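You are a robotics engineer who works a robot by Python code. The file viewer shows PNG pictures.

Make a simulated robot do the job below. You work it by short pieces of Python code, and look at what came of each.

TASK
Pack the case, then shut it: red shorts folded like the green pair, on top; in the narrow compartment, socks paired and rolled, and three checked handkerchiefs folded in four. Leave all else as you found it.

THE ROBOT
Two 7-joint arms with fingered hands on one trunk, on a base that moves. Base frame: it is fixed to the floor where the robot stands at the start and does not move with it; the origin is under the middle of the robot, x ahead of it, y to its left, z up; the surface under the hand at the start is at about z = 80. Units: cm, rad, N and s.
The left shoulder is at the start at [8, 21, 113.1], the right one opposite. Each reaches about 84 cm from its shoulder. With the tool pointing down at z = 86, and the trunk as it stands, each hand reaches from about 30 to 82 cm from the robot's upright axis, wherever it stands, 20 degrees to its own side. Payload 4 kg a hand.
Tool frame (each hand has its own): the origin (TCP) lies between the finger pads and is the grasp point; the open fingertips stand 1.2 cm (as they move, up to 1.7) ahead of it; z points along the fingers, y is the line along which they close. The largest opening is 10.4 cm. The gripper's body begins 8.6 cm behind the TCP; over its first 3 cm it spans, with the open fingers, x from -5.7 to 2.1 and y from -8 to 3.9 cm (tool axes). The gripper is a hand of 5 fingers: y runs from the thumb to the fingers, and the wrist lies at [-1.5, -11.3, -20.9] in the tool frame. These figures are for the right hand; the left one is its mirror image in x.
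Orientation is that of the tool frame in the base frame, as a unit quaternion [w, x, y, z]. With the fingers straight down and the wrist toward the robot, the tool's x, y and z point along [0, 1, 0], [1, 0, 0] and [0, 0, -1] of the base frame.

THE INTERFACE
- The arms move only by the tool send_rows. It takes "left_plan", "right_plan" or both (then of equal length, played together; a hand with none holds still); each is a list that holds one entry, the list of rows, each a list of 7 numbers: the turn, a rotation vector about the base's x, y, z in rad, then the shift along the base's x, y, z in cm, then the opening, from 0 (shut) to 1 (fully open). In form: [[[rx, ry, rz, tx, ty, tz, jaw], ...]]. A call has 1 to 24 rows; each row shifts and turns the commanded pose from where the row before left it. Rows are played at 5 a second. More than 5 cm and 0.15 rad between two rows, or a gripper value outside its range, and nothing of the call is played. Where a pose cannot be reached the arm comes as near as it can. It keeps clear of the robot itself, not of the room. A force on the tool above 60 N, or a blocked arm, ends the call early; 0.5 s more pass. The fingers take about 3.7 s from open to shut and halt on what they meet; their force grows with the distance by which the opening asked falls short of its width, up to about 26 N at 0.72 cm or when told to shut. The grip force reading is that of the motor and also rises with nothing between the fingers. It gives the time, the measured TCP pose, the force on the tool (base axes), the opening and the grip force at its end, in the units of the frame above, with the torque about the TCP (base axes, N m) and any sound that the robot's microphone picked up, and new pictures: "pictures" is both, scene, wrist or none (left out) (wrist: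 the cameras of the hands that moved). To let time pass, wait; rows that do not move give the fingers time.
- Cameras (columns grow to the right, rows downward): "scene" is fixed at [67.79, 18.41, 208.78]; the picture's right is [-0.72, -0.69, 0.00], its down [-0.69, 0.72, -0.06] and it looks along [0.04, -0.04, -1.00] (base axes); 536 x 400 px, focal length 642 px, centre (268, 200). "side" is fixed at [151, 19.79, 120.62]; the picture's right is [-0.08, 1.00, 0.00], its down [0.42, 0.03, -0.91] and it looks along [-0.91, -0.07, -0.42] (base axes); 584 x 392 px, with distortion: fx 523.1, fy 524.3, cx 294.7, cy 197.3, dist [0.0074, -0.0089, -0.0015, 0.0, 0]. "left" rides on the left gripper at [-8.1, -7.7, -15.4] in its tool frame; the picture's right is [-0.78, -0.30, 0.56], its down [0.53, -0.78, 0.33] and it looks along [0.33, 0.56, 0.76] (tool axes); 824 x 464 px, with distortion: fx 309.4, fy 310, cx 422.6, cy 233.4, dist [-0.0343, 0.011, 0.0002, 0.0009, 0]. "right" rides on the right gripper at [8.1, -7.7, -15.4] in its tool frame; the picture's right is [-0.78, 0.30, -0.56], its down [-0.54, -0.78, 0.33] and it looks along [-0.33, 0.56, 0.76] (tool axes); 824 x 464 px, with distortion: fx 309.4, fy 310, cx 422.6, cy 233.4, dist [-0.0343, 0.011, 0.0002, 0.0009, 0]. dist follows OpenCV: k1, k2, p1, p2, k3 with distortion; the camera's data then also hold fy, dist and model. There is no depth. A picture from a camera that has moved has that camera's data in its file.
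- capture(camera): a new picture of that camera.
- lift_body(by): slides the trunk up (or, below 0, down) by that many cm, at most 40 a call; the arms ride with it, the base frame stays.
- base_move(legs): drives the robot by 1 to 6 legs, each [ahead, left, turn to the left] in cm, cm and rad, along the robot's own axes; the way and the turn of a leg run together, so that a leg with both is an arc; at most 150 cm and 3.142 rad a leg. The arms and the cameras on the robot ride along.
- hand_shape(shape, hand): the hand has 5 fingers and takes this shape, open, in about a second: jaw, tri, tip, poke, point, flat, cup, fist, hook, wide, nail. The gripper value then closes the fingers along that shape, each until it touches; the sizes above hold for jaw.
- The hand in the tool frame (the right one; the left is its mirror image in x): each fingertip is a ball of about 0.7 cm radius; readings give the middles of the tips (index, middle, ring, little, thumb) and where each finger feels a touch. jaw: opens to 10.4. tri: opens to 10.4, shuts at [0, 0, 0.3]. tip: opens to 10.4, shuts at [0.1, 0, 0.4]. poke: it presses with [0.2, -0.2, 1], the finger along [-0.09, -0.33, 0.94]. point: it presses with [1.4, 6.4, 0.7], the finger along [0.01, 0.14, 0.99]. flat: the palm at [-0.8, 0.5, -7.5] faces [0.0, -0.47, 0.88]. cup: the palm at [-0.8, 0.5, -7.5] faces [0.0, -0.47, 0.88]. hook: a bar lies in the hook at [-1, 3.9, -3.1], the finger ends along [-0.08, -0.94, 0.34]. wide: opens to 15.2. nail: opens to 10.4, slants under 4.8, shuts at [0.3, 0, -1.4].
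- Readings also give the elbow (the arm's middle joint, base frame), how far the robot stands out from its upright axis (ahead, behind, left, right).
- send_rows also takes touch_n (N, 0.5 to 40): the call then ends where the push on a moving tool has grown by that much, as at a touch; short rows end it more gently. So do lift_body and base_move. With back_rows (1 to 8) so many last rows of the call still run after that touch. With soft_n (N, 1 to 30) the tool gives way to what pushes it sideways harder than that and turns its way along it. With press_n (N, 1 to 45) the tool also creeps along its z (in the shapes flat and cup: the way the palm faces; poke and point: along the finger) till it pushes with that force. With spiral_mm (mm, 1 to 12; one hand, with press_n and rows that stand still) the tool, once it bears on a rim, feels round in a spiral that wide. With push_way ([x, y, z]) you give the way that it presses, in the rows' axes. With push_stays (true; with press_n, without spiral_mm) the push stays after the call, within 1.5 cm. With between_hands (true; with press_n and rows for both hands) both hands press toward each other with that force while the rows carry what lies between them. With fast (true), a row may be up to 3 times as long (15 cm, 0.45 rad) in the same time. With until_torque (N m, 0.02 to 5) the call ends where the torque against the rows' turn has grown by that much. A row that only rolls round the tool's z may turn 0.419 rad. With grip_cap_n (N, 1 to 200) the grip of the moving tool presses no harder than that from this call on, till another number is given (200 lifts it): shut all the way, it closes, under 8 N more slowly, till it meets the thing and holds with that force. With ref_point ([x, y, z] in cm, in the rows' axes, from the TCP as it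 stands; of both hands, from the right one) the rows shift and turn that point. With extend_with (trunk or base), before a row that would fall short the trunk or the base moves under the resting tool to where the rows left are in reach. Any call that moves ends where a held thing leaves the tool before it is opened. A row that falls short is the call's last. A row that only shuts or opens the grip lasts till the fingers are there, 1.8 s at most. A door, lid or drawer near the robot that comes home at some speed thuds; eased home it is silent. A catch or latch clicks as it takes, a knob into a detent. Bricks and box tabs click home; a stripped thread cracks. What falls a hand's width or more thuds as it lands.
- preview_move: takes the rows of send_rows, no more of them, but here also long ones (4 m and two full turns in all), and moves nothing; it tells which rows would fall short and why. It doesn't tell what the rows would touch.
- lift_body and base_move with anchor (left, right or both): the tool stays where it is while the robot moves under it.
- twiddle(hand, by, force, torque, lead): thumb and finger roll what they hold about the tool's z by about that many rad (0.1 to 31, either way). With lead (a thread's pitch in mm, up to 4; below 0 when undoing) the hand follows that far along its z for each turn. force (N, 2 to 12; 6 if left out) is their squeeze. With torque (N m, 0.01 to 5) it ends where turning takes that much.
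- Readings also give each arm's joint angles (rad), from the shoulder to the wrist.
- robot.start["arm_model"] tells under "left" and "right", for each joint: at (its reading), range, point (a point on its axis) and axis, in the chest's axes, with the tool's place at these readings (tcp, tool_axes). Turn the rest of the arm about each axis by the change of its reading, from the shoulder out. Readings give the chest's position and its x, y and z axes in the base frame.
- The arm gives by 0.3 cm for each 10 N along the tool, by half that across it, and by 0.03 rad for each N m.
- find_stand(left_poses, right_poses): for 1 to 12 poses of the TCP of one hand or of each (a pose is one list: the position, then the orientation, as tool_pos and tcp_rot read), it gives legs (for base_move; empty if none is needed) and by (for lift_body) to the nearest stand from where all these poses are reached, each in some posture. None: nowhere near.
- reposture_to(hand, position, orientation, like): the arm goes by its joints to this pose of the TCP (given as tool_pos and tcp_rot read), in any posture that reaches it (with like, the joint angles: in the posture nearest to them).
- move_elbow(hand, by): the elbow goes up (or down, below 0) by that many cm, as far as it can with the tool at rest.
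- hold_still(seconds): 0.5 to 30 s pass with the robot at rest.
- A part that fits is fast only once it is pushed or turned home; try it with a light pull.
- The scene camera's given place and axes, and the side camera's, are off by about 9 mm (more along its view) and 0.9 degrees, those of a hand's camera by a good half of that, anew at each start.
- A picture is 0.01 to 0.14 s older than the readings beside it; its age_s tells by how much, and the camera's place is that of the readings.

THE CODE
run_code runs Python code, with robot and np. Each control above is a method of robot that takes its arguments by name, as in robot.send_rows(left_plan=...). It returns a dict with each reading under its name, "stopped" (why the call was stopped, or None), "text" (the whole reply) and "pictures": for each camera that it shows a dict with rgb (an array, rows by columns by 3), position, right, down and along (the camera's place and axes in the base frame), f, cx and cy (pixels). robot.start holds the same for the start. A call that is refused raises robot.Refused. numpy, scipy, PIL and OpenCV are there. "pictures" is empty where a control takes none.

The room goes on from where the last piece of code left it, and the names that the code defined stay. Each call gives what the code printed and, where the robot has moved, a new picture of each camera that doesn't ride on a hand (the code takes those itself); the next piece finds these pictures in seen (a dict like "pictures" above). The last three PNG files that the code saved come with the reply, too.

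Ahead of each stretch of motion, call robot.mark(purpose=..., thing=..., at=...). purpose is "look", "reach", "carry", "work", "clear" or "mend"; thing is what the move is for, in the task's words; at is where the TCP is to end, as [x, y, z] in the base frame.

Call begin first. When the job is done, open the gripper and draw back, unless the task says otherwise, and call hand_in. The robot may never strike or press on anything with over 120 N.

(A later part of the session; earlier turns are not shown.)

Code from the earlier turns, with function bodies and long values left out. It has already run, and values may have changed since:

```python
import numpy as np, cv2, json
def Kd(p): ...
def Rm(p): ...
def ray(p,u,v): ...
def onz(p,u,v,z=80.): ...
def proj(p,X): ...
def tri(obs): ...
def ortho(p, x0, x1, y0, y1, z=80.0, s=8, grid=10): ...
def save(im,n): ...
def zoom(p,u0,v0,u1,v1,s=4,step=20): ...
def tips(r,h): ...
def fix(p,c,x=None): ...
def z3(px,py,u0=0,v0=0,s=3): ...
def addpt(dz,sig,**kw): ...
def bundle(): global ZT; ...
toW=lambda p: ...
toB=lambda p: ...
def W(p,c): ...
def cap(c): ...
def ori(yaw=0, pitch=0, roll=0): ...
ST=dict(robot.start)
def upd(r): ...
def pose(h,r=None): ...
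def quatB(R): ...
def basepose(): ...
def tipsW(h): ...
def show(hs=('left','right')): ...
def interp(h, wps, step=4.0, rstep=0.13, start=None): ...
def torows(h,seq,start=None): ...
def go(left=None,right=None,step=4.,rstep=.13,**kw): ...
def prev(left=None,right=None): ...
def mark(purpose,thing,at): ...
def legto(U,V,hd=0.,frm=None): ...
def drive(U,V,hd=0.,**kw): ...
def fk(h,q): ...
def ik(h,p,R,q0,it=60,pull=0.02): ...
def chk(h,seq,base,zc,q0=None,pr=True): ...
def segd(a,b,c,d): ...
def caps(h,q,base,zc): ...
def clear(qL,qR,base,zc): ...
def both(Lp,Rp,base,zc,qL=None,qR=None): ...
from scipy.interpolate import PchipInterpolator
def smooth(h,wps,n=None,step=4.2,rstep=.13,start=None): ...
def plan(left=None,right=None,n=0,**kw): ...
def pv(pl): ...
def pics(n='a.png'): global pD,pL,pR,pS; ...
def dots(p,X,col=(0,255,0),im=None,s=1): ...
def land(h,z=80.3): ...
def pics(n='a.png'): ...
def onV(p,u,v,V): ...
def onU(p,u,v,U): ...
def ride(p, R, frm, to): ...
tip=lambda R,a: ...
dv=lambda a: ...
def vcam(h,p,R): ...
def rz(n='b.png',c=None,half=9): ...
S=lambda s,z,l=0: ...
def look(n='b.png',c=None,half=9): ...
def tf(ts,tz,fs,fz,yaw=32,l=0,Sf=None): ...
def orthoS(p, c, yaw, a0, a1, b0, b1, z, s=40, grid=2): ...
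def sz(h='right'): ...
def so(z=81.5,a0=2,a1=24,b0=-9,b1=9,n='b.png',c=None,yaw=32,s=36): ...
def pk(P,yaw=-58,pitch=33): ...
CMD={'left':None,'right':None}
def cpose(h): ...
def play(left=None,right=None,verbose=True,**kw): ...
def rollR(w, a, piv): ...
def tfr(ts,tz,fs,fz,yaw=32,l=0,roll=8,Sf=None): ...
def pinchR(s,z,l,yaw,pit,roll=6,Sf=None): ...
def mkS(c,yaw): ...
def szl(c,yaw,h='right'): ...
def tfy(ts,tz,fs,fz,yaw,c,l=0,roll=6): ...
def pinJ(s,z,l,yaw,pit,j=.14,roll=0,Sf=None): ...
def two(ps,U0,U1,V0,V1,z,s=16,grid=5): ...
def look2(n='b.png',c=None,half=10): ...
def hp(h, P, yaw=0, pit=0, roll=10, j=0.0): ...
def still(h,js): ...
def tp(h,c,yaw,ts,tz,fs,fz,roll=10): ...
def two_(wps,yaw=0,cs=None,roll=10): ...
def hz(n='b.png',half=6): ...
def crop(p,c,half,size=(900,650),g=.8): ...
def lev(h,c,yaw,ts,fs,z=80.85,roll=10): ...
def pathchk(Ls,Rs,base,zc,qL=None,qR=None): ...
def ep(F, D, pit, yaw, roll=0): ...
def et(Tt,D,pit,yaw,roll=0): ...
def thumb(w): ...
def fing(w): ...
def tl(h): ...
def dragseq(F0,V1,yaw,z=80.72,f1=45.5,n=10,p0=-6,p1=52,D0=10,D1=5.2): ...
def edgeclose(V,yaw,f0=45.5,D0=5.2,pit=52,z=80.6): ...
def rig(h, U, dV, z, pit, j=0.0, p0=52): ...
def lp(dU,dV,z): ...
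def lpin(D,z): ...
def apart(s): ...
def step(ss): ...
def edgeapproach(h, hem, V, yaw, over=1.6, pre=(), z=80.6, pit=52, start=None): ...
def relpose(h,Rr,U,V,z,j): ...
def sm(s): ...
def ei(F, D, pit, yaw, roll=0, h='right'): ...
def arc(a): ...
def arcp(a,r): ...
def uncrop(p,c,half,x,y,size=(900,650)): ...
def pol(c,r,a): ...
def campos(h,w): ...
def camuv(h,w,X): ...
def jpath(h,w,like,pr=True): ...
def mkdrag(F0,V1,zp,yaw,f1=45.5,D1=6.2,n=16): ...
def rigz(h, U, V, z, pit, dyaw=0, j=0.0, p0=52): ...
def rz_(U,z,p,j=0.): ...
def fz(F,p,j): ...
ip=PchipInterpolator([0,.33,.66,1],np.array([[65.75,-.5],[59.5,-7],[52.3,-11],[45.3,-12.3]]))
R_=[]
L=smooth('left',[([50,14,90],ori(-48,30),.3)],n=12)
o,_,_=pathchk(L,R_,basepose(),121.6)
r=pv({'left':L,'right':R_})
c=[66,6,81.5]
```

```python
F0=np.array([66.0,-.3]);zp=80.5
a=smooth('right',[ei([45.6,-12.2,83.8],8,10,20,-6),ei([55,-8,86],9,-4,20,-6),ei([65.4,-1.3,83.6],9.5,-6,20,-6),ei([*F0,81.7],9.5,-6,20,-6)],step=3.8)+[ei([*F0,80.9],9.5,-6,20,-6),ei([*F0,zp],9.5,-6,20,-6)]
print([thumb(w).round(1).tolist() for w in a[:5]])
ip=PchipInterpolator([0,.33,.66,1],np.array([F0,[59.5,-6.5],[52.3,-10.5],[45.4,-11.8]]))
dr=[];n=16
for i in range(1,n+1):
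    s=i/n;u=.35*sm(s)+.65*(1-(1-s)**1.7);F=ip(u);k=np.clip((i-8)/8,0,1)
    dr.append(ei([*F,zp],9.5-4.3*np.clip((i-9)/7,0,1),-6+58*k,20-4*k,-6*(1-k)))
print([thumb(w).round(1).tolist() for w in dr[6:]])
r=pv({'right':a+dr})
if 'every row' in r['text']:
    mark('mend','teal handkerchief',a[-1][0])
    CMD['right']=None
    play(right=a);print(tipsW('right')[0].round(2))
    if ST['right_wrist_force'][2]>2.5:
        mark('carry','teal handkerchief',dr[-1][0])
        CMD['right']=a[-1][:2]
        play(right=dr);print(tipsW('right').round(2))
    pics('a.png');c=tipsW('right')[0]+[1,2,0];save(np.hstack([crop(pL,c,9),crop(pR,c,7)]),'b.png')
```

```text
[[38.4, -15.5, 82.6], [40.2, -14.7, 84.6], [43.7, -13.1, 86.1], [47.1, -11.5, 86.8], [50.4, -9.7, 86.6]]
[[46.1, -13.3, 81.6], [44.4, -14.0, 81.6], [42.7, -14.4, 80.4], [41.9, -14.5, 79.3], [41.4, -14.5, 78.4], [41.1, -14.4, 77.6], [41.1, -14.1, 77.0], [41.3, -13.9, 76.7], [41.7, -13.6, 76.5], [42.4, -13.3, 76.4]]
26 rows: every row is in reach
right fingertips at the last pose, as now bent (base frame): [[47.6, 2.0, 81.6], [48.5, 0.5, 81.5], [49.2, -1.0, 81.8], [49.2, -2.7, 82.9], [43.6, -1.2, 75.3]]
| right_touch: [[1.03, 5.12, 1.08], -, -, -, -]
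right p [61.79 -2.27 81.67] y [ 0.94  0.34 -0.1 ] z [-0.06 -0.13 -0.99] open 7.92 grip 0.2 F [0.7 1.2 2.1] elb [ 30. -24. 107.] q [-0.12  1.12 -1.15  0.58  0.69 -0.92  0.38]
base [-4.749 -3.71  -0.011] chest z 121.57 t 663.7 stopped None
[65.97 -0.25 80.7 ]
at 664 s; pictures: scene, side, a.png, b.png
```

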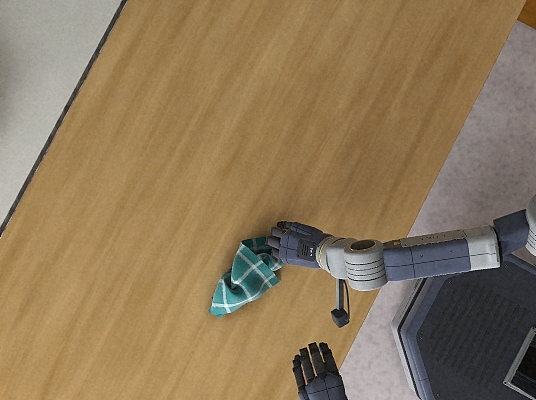

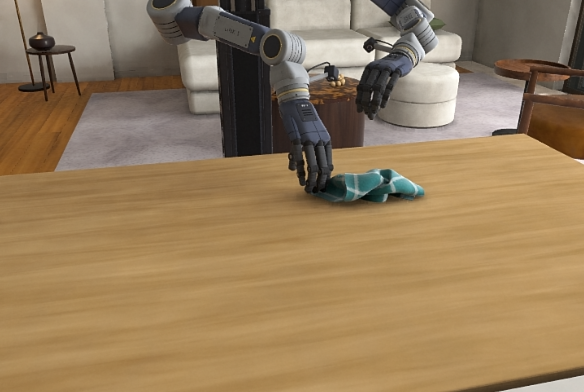

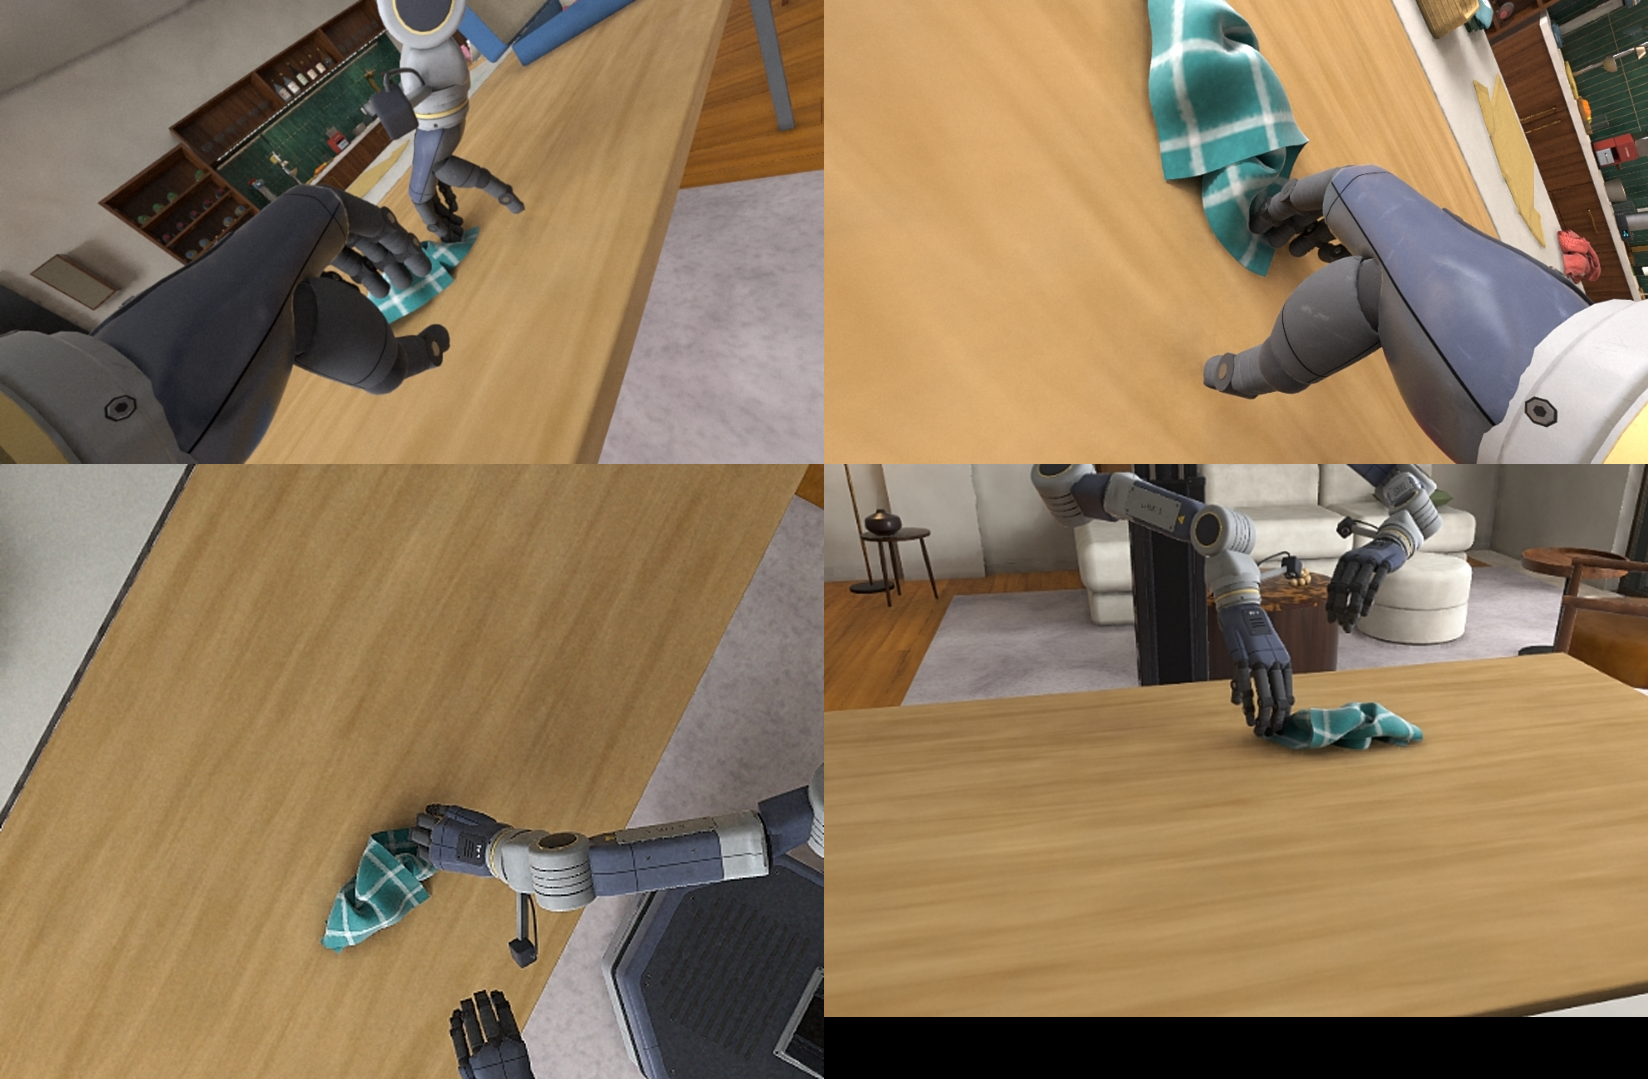

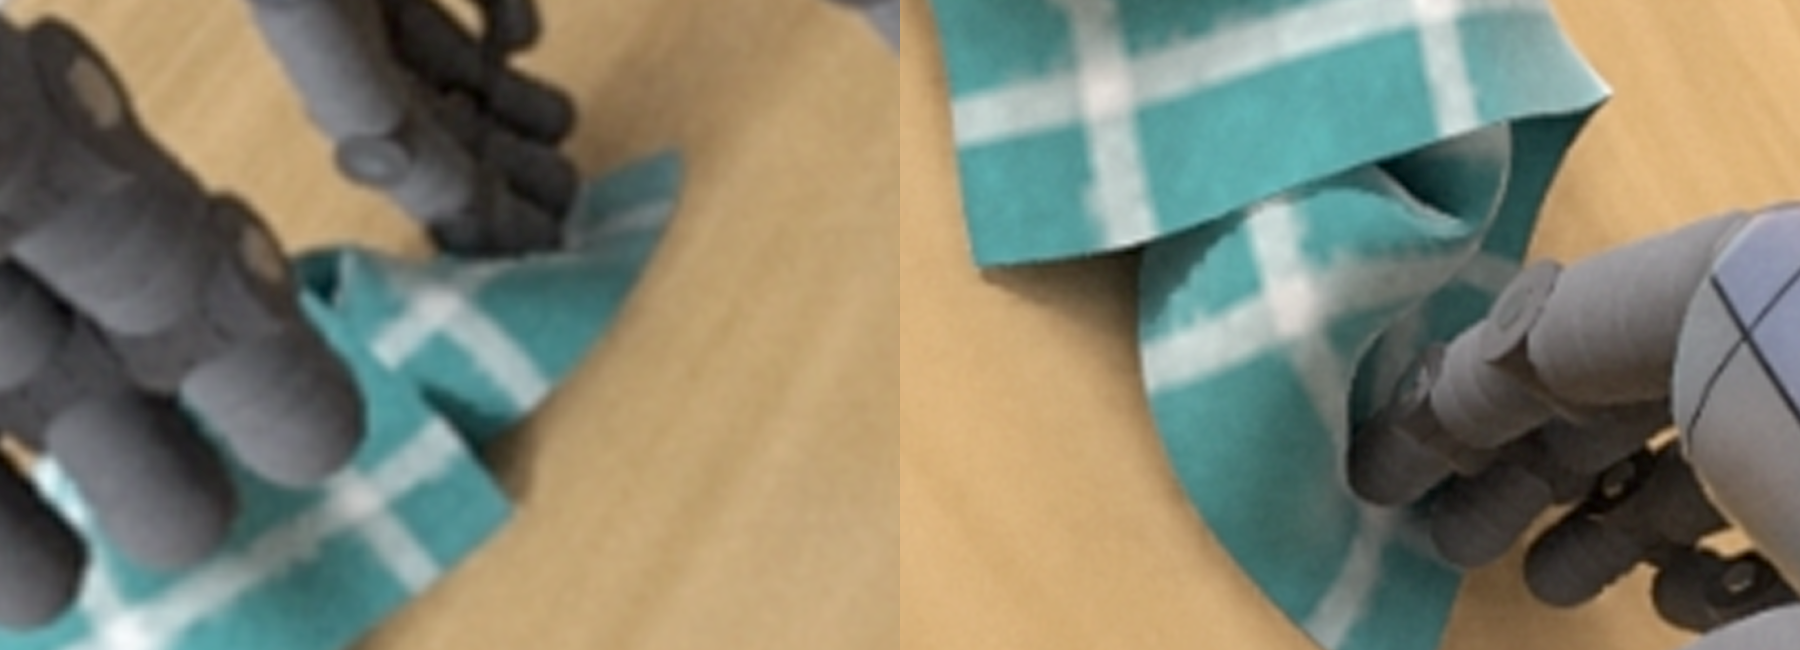

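```python
mark('carry','teal handkerchief',dr[-1][0])
CMD['right']=None
play(right=[a[-1]]+dr);print(tipsW('right').round(2))
pics('a.png');c=tipsW('right')[0]+[1,2,0];save(np.hstack([crop(pL,c,9),crop(pR,c,7)]),'b.png')
```

```text
right p [ 43.77 -13.1   78.61] y [0.59 0.17 0.79] z [ 0.76  0.22 -0.62] open 4.32 grip 3.2 F [ 0.5 -0.3  2.6] elb [  2. -40.  95.] q [ 1.57  0.46 -2.44  1.41 -1.98 -0.65  2.44]
base [-4.749 -3.71  -0.011] chest z 121.57 t 667.9 stopped None
[[ 45.76 -11.93  80.66]
 [ 46.13 -13.57  80.78]
 [ 45.99 -15.33  80.62]
 [ 45.78 -17.    81.62]
 [ 42.3  -13.53  76.43]]
at 668 s; pictures: scene, side, a.png, b.png
```

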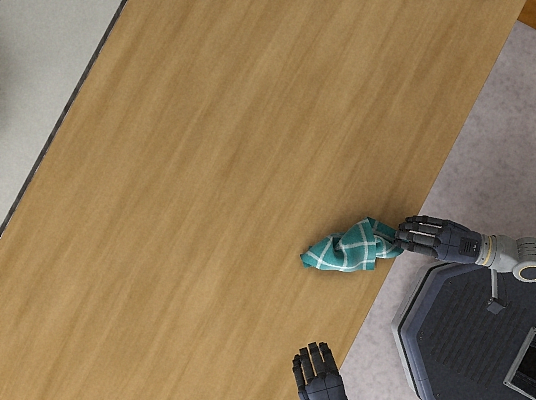

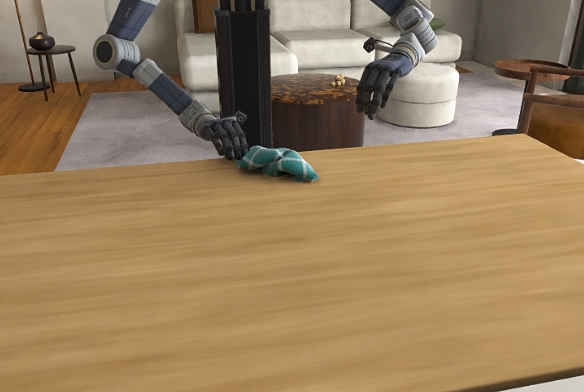

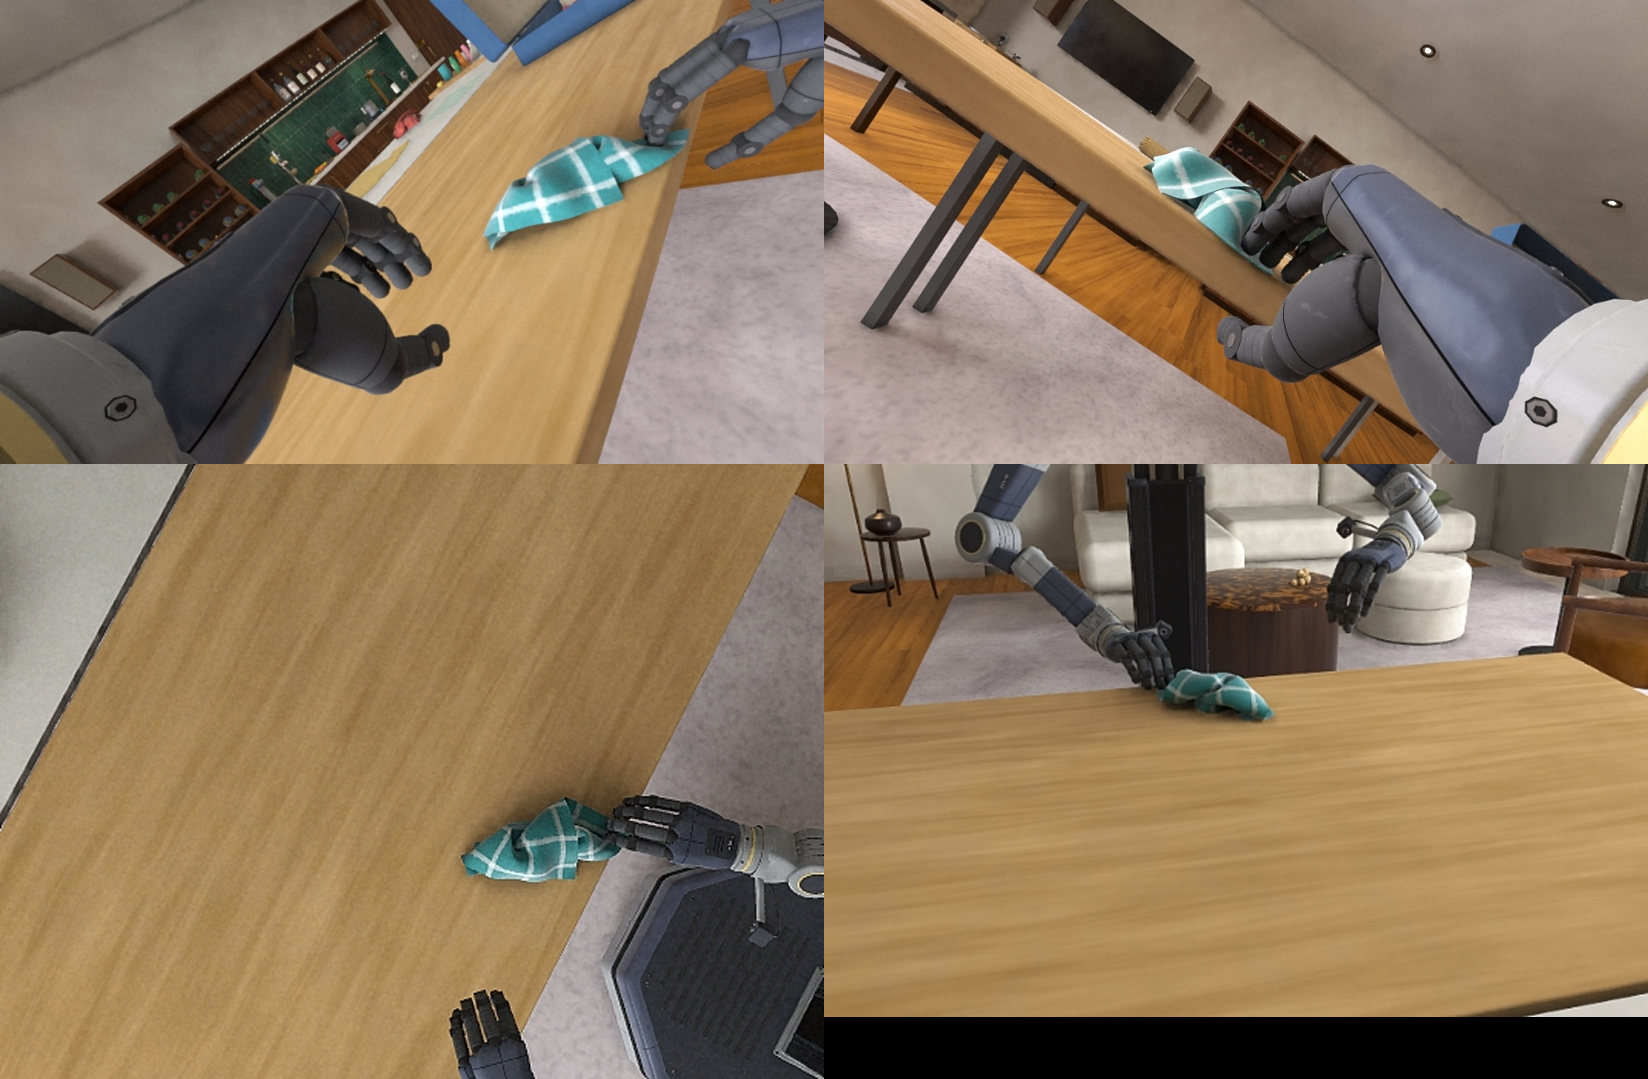

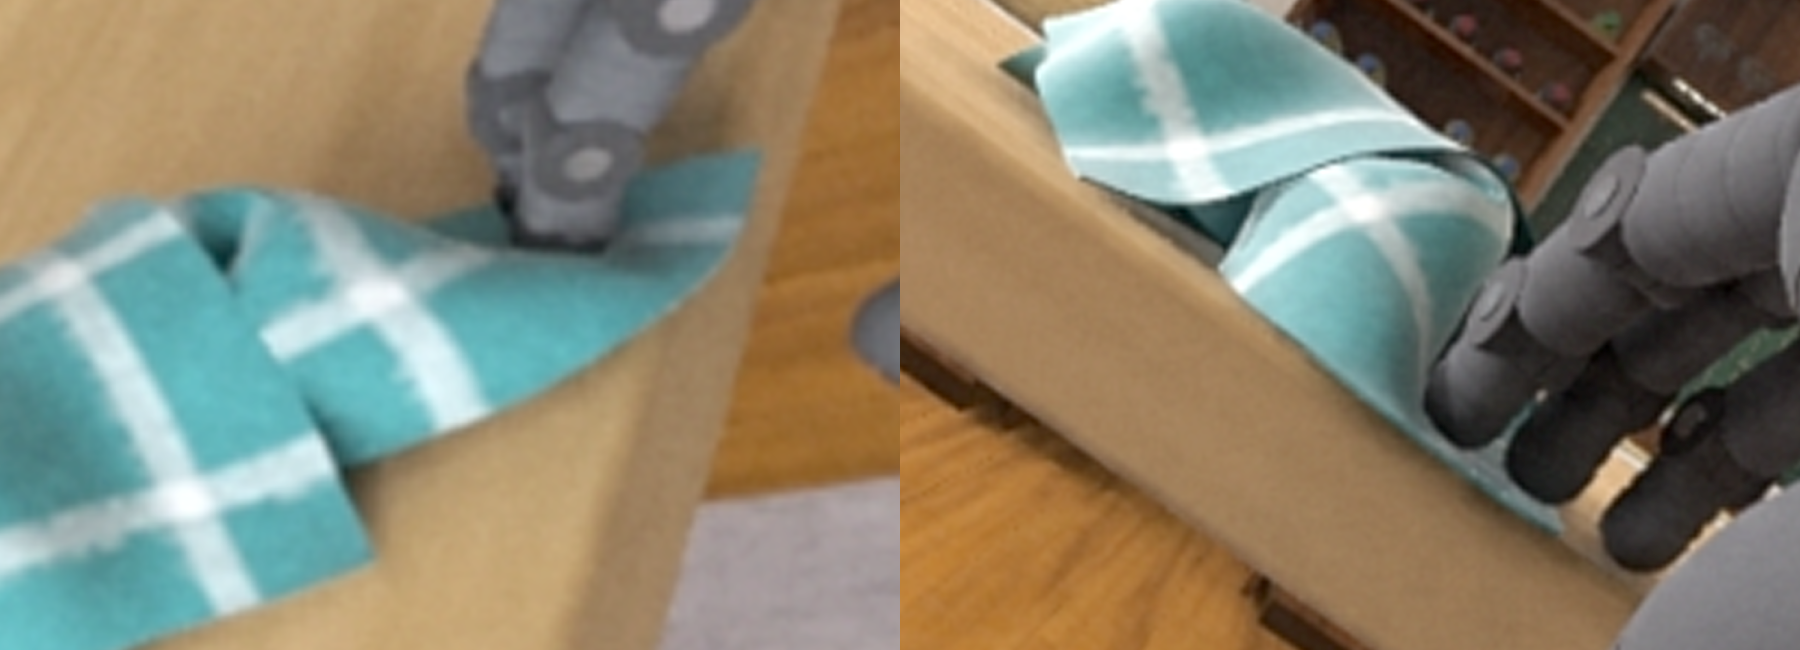

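```python
c=tipsW('right')[0]+[1,2,0]
print(tri([uncrop(pL,c,9,762,150),uncrop(pR,c,7,662,535)]))
for x,y in[(762,150),(745,225),(700,285),(620,335),(420,218)]: print(onz(*uncrop(pL,c,9,x,y),80.1).round(2))
save(ortho(pL,40,54,-20,-4,80.1,s=50,grid=1),'b.png')
```

```text
(array([ 43.36423755, -13.77262692,  80.13391454]), [array([-0.1, -1. ]), array([-1.4,  0.6])])
[ 43.35 -13.66  80.1 ]
[ 43.28 -11.67  80.1 ]
[ 43.64 -10.34  80.1 ]
[44.51 -9.48 80.1 ]
[ 48.42 -14.39  80.1 ]
at 668 s; pictures: b.png
```

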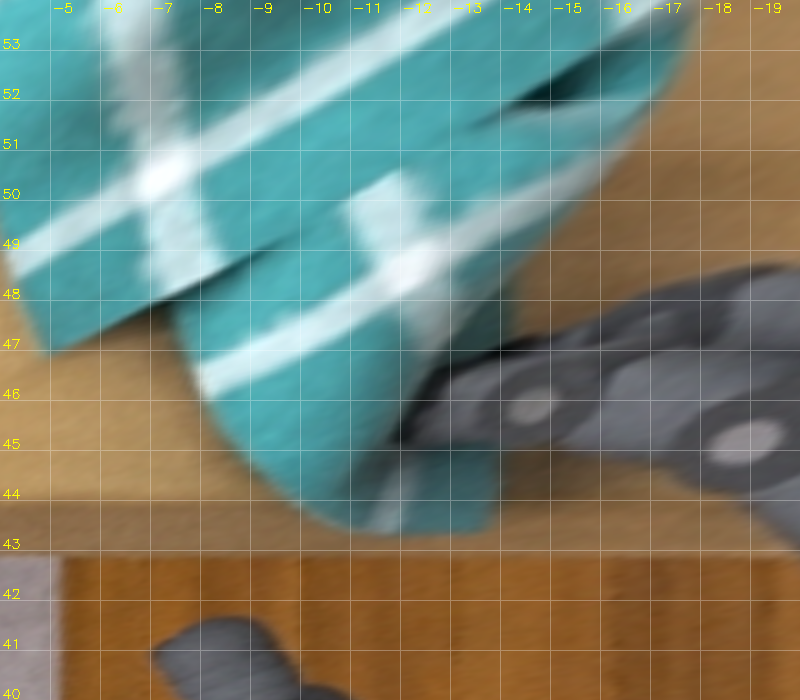

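```python
cR=edgeclose(-12.4,14,z=80.55)
mark('reach','teal handkerchief',cR[-1][0])
CMD['right']=None
play(right=cR,grip_cap_n=14);print(tl('right'))
wr=[([44.5,-12.5,84],ori(14,52),0),([50,-11.5,96],ori(14,48,-5),0),([54,-11,108],ori(14,45,-10),0),([55,-11,114.5],ori(14,45,-12),0)]
R_=smooth('right',wr,step=3.3);r=pv({'right':R_})
o,_,_=pathchk([(*pose('left'),.3)]*len(R_),R_,basepose(),121.6);print(o[:,[3,4,5,6]].T)
if 'every row' in r['text']:
    mark('work','teal handkerchief',R_[-1][0])
    play(right=R_);print(tl('right'))
    pics('a.png');c=[56,-10,97];save(np.hstack([crop(pD,c,16,(600,800)),crop(pL,c,14,(600,800)),crop(pR,c,16,(600,800))]),'b.png')
```

```text
| right_touch: [-, -, -, -, [-0.14, 0.05, 0.92]]
right p [ 43.37 -12.52  80.47] y [0.6  0.16 0.79] z [ 0.76  0.19 -0.62] open 0.0 grip 5.3 F [1.1 1.6 1.4] elb [  4. -41.  96.] q [ 1.46  0.52 -2.44  1.49 -1.75 -0.74  2.26]
base [-4.749 -3.71  -0.011] chest z 121.62 t 670.3 stopped None
[[ 0.62  1.13  0.37]
 [-1.05  0.81  0.5 ]
 [-2.77  0.29  0.01]
 [-4.34  0.42 -1.29]
 [ 0.04 -0.39  0.39]]
11 rows: every row is in reach
right fingertips at the last pose, as now bent (base frame): [[56.5, 6.0, 114.8], [57.2, 4.4, 114.8], [57.0, 2.6, 115.0], [56.8, 1.1, 116.2], [55.9, 5.0, 113.9]]
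[[ 0.    0.    0.    0.    0.    0.    0.    0.    0.    0.    0.  ]
 [ 0.21  0.29  0.41  0.56  0.71  0.67  0.65  0.65  0.65  0.65  0.66]
 [99.   98.92 98.14 96.7  94.63 92.73 92.95 94.05 95.44 96.83 98.38]
 [20.2  19.27 18.53 18.14 18.24 18.84 19.85 20.49 21.58 23.04 24.79]]
right p [ 54.95 -11.22 114.4 ] y [0.68 0.17 0.71] z [ 0.73 -0.03 -0.69] open 0.0 grip 14.6 F [ 0.4 -0.1 -2.6] elb [ 24. -38. 104.] q [ 0.44  0.98 -1.12  1.94 -0.13 -1.26  0.77]
base [-4.749 -3.71  -0.011] chest z 121.53 t 674.1 stopped None
[[ 0.62  1.13  0.37]
 [-1.1   0.45  0.51]
 [-2.83  0.   -0.01]
 [-4.34  0.42 -1.29]
 [ 0.03 -0.22  0.33]]
at 676 s; pictures: scene, side, a.png, b.png
```

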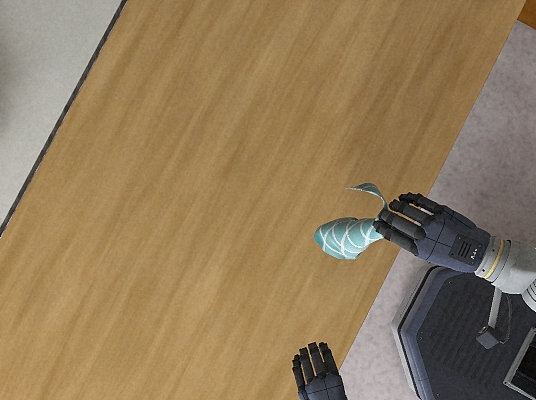

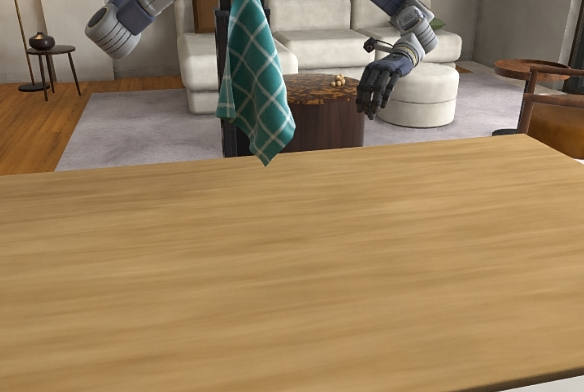

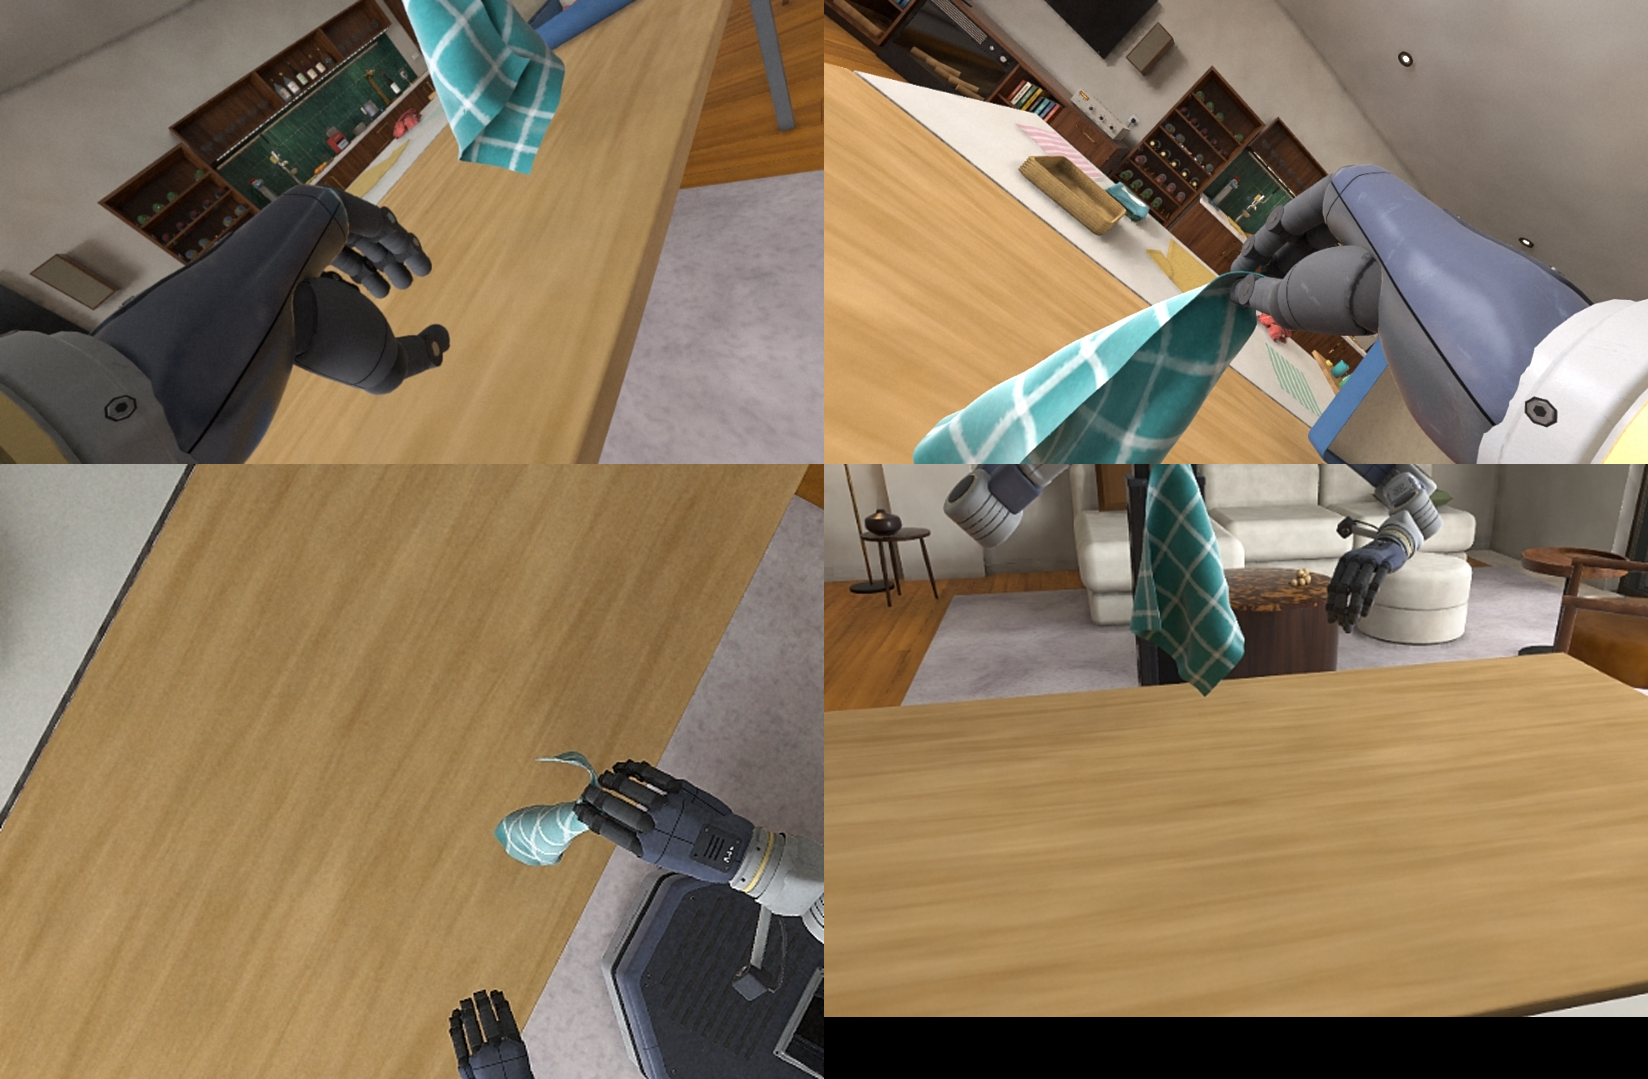

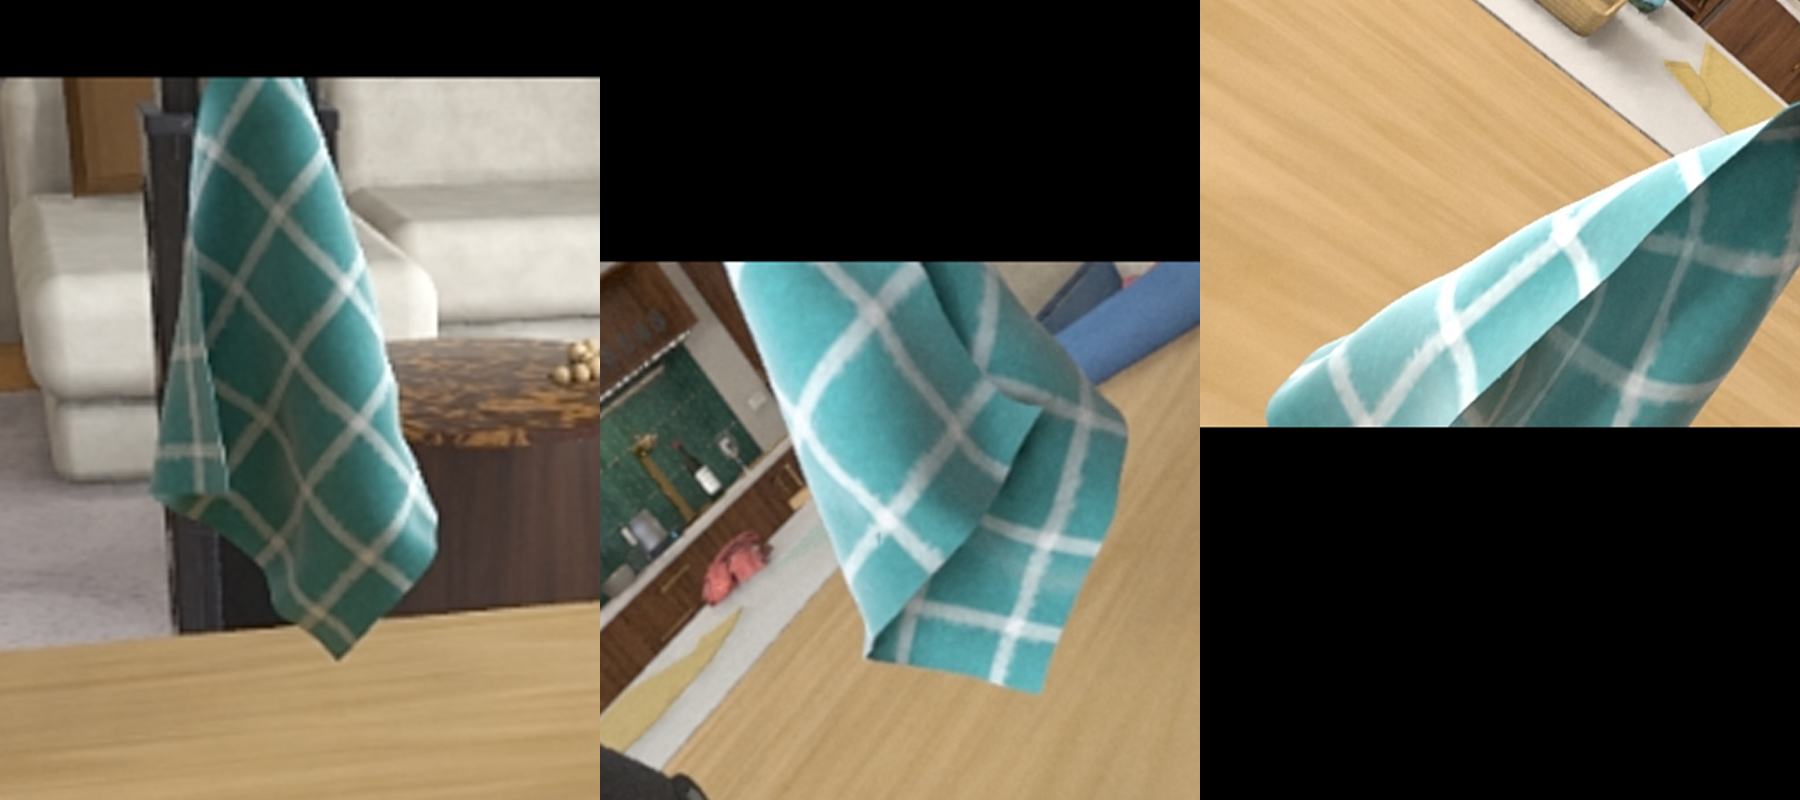

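```python
pics('a.png')
c=[53,-6,92];save(np.vstack([np.hstack([crop(pS,c,9),crop(pL,c,8)]),np.hstack([crop(pD,c,12),crop(pR,[53,-8,100],12)])]),'b.png')
```

```text
at 681 s; pictures: a.png, b.png
```

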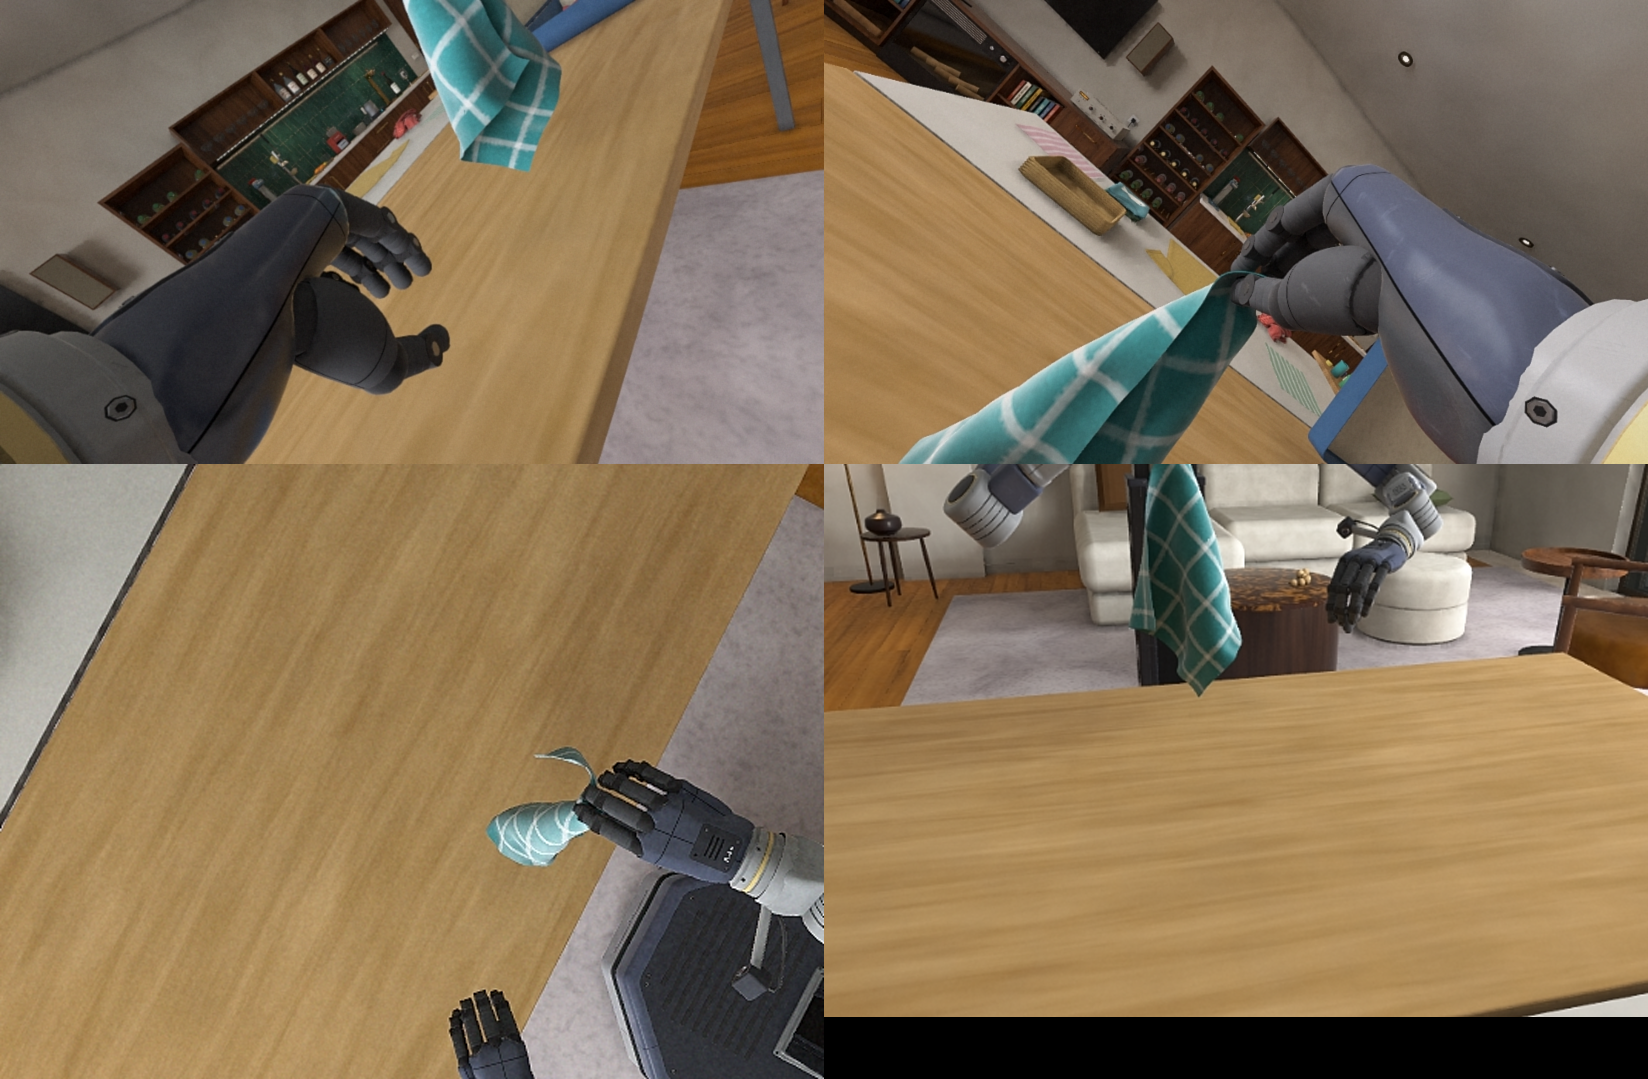

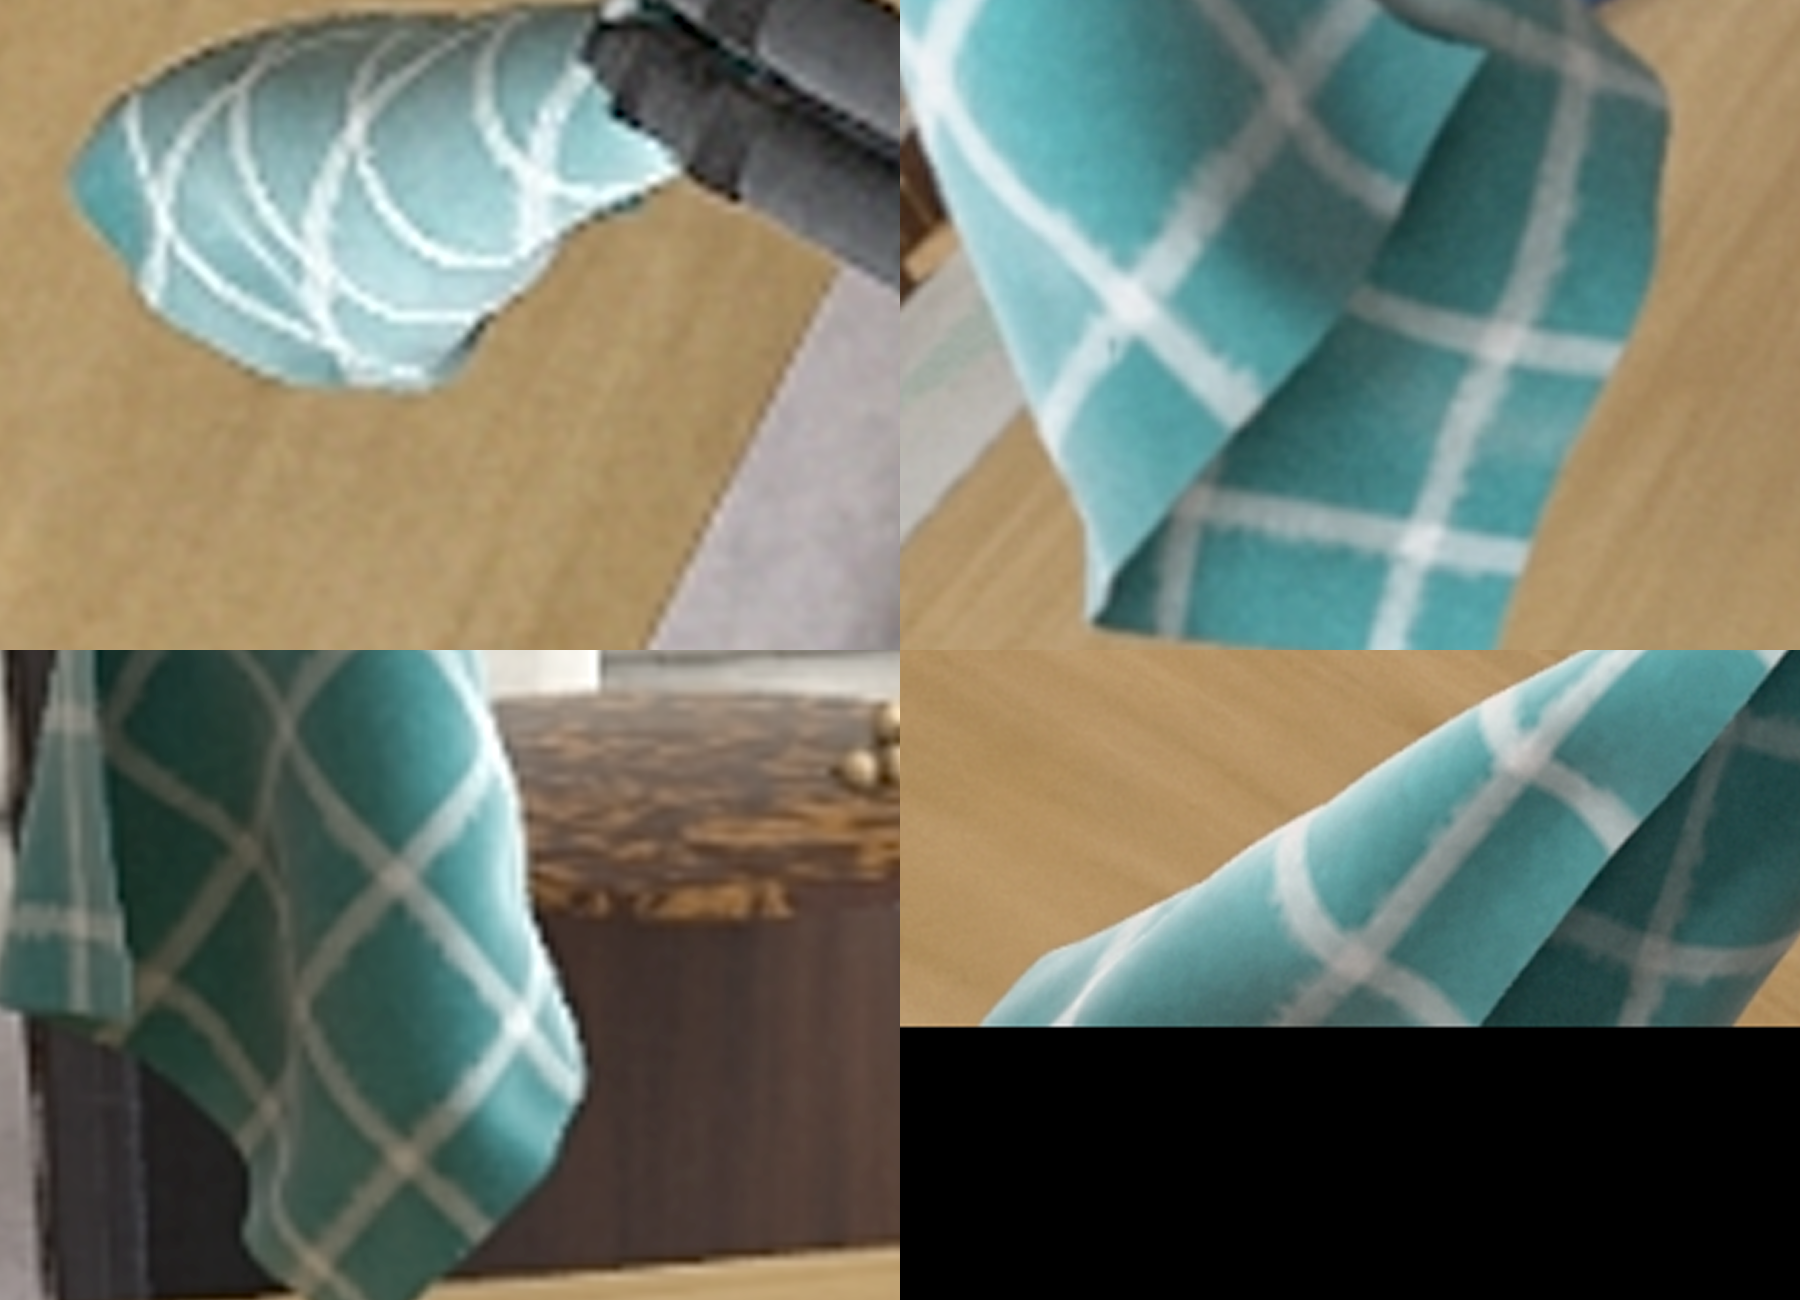

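```python
c=[53,-6,92]
oR=np.array(pR['position']);r1=ray(*uncrop(pR,[53,-8,100],12,890,10));r2=ray(*uncrop(pR,[53,-8,100],12,580,375));nn=np.cross(r1,r2)
oL=np.array(pL['position']);pin=tipsW('right')[[0,4]].mean(0);print(pin)
for nm,x,y in[('C',585,50),('hem stripe',485,12),('x1',388,105),('CD1',500,203),('CD2',340,410),('x2',232,305)]:
    d=ray(*uncrop(pL,c,8,x,y));t=(oR-oL)@nn/(d@nn);X=oL+t*d
    print(nm,X.round(1),np.linalg.norm(X-pin).round(1),[(oL+tt*d).round(1).tolist() for tt in(27,29,31)])
print('x2',tri([uncrop(pL,c,8,232,305),uncrop(pS,c,9,335,345)]))
print('CD2',tri([uncrop(pL,c,8,340,410),uncrop(pS,c,9,430,380)]))
save(np.hstack([crop(pL,[52,-7,94],9,(900,800)),crop(pS,[55,-9,92],12,(900,800))]),'b.png')
```

```text
[ 55.48009254 -10.83749574 114.43653304]
C [ 51.7 -10.8  93.6] 21.2 [[47.9, -4.5, 94.9], [48.9, -6.2, 94.6], [49.9, -7.9, 94.2]]
hem stripe [ 53.1 -11.1  94.9] 19.7 [[48.7, -4.2, 96.0], [49.7, -5.9, 95.8], [50.8, -7.6, 95.5]]
x1 [ 56.4 -12.3  94.3] 20.2 [[49.9, -3.3, 95.9], [51.1, -4.9, 95.6], [52.2, -6.6, 95.3]]
CD1 [ 55.4 -12.2  91.7] 22.8 [[49.3, -3.4, 94.0], [50.4, -5.0, 93.6], [51.5, -6.6, 93.2]]
CD2 [ 64.1 -15.4  88.4] 27.8 [[51.6, -1.3, 93.1], [52.9, -2.7, 92.6], [54.2, -4.2, 92.1]]
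x2 [ 64.9 -15.3  91.9] 24.9 [[52.2, -1.3, 95.1], [53.5, -2.8, 94.8], [54.9, -4.3, 94.4]]
x2 (array([55.14166304, -4.54597262, 94.36786144]), [array([-0.,  0.]), array([ 0., -0.])])
CD2 (array([53.42787949, -4.36286831, 92.3160823 ]), [array([ 5.9, -5.8]), array([-3.8,  1. ])])
at 681 s; pictures: b.png
```

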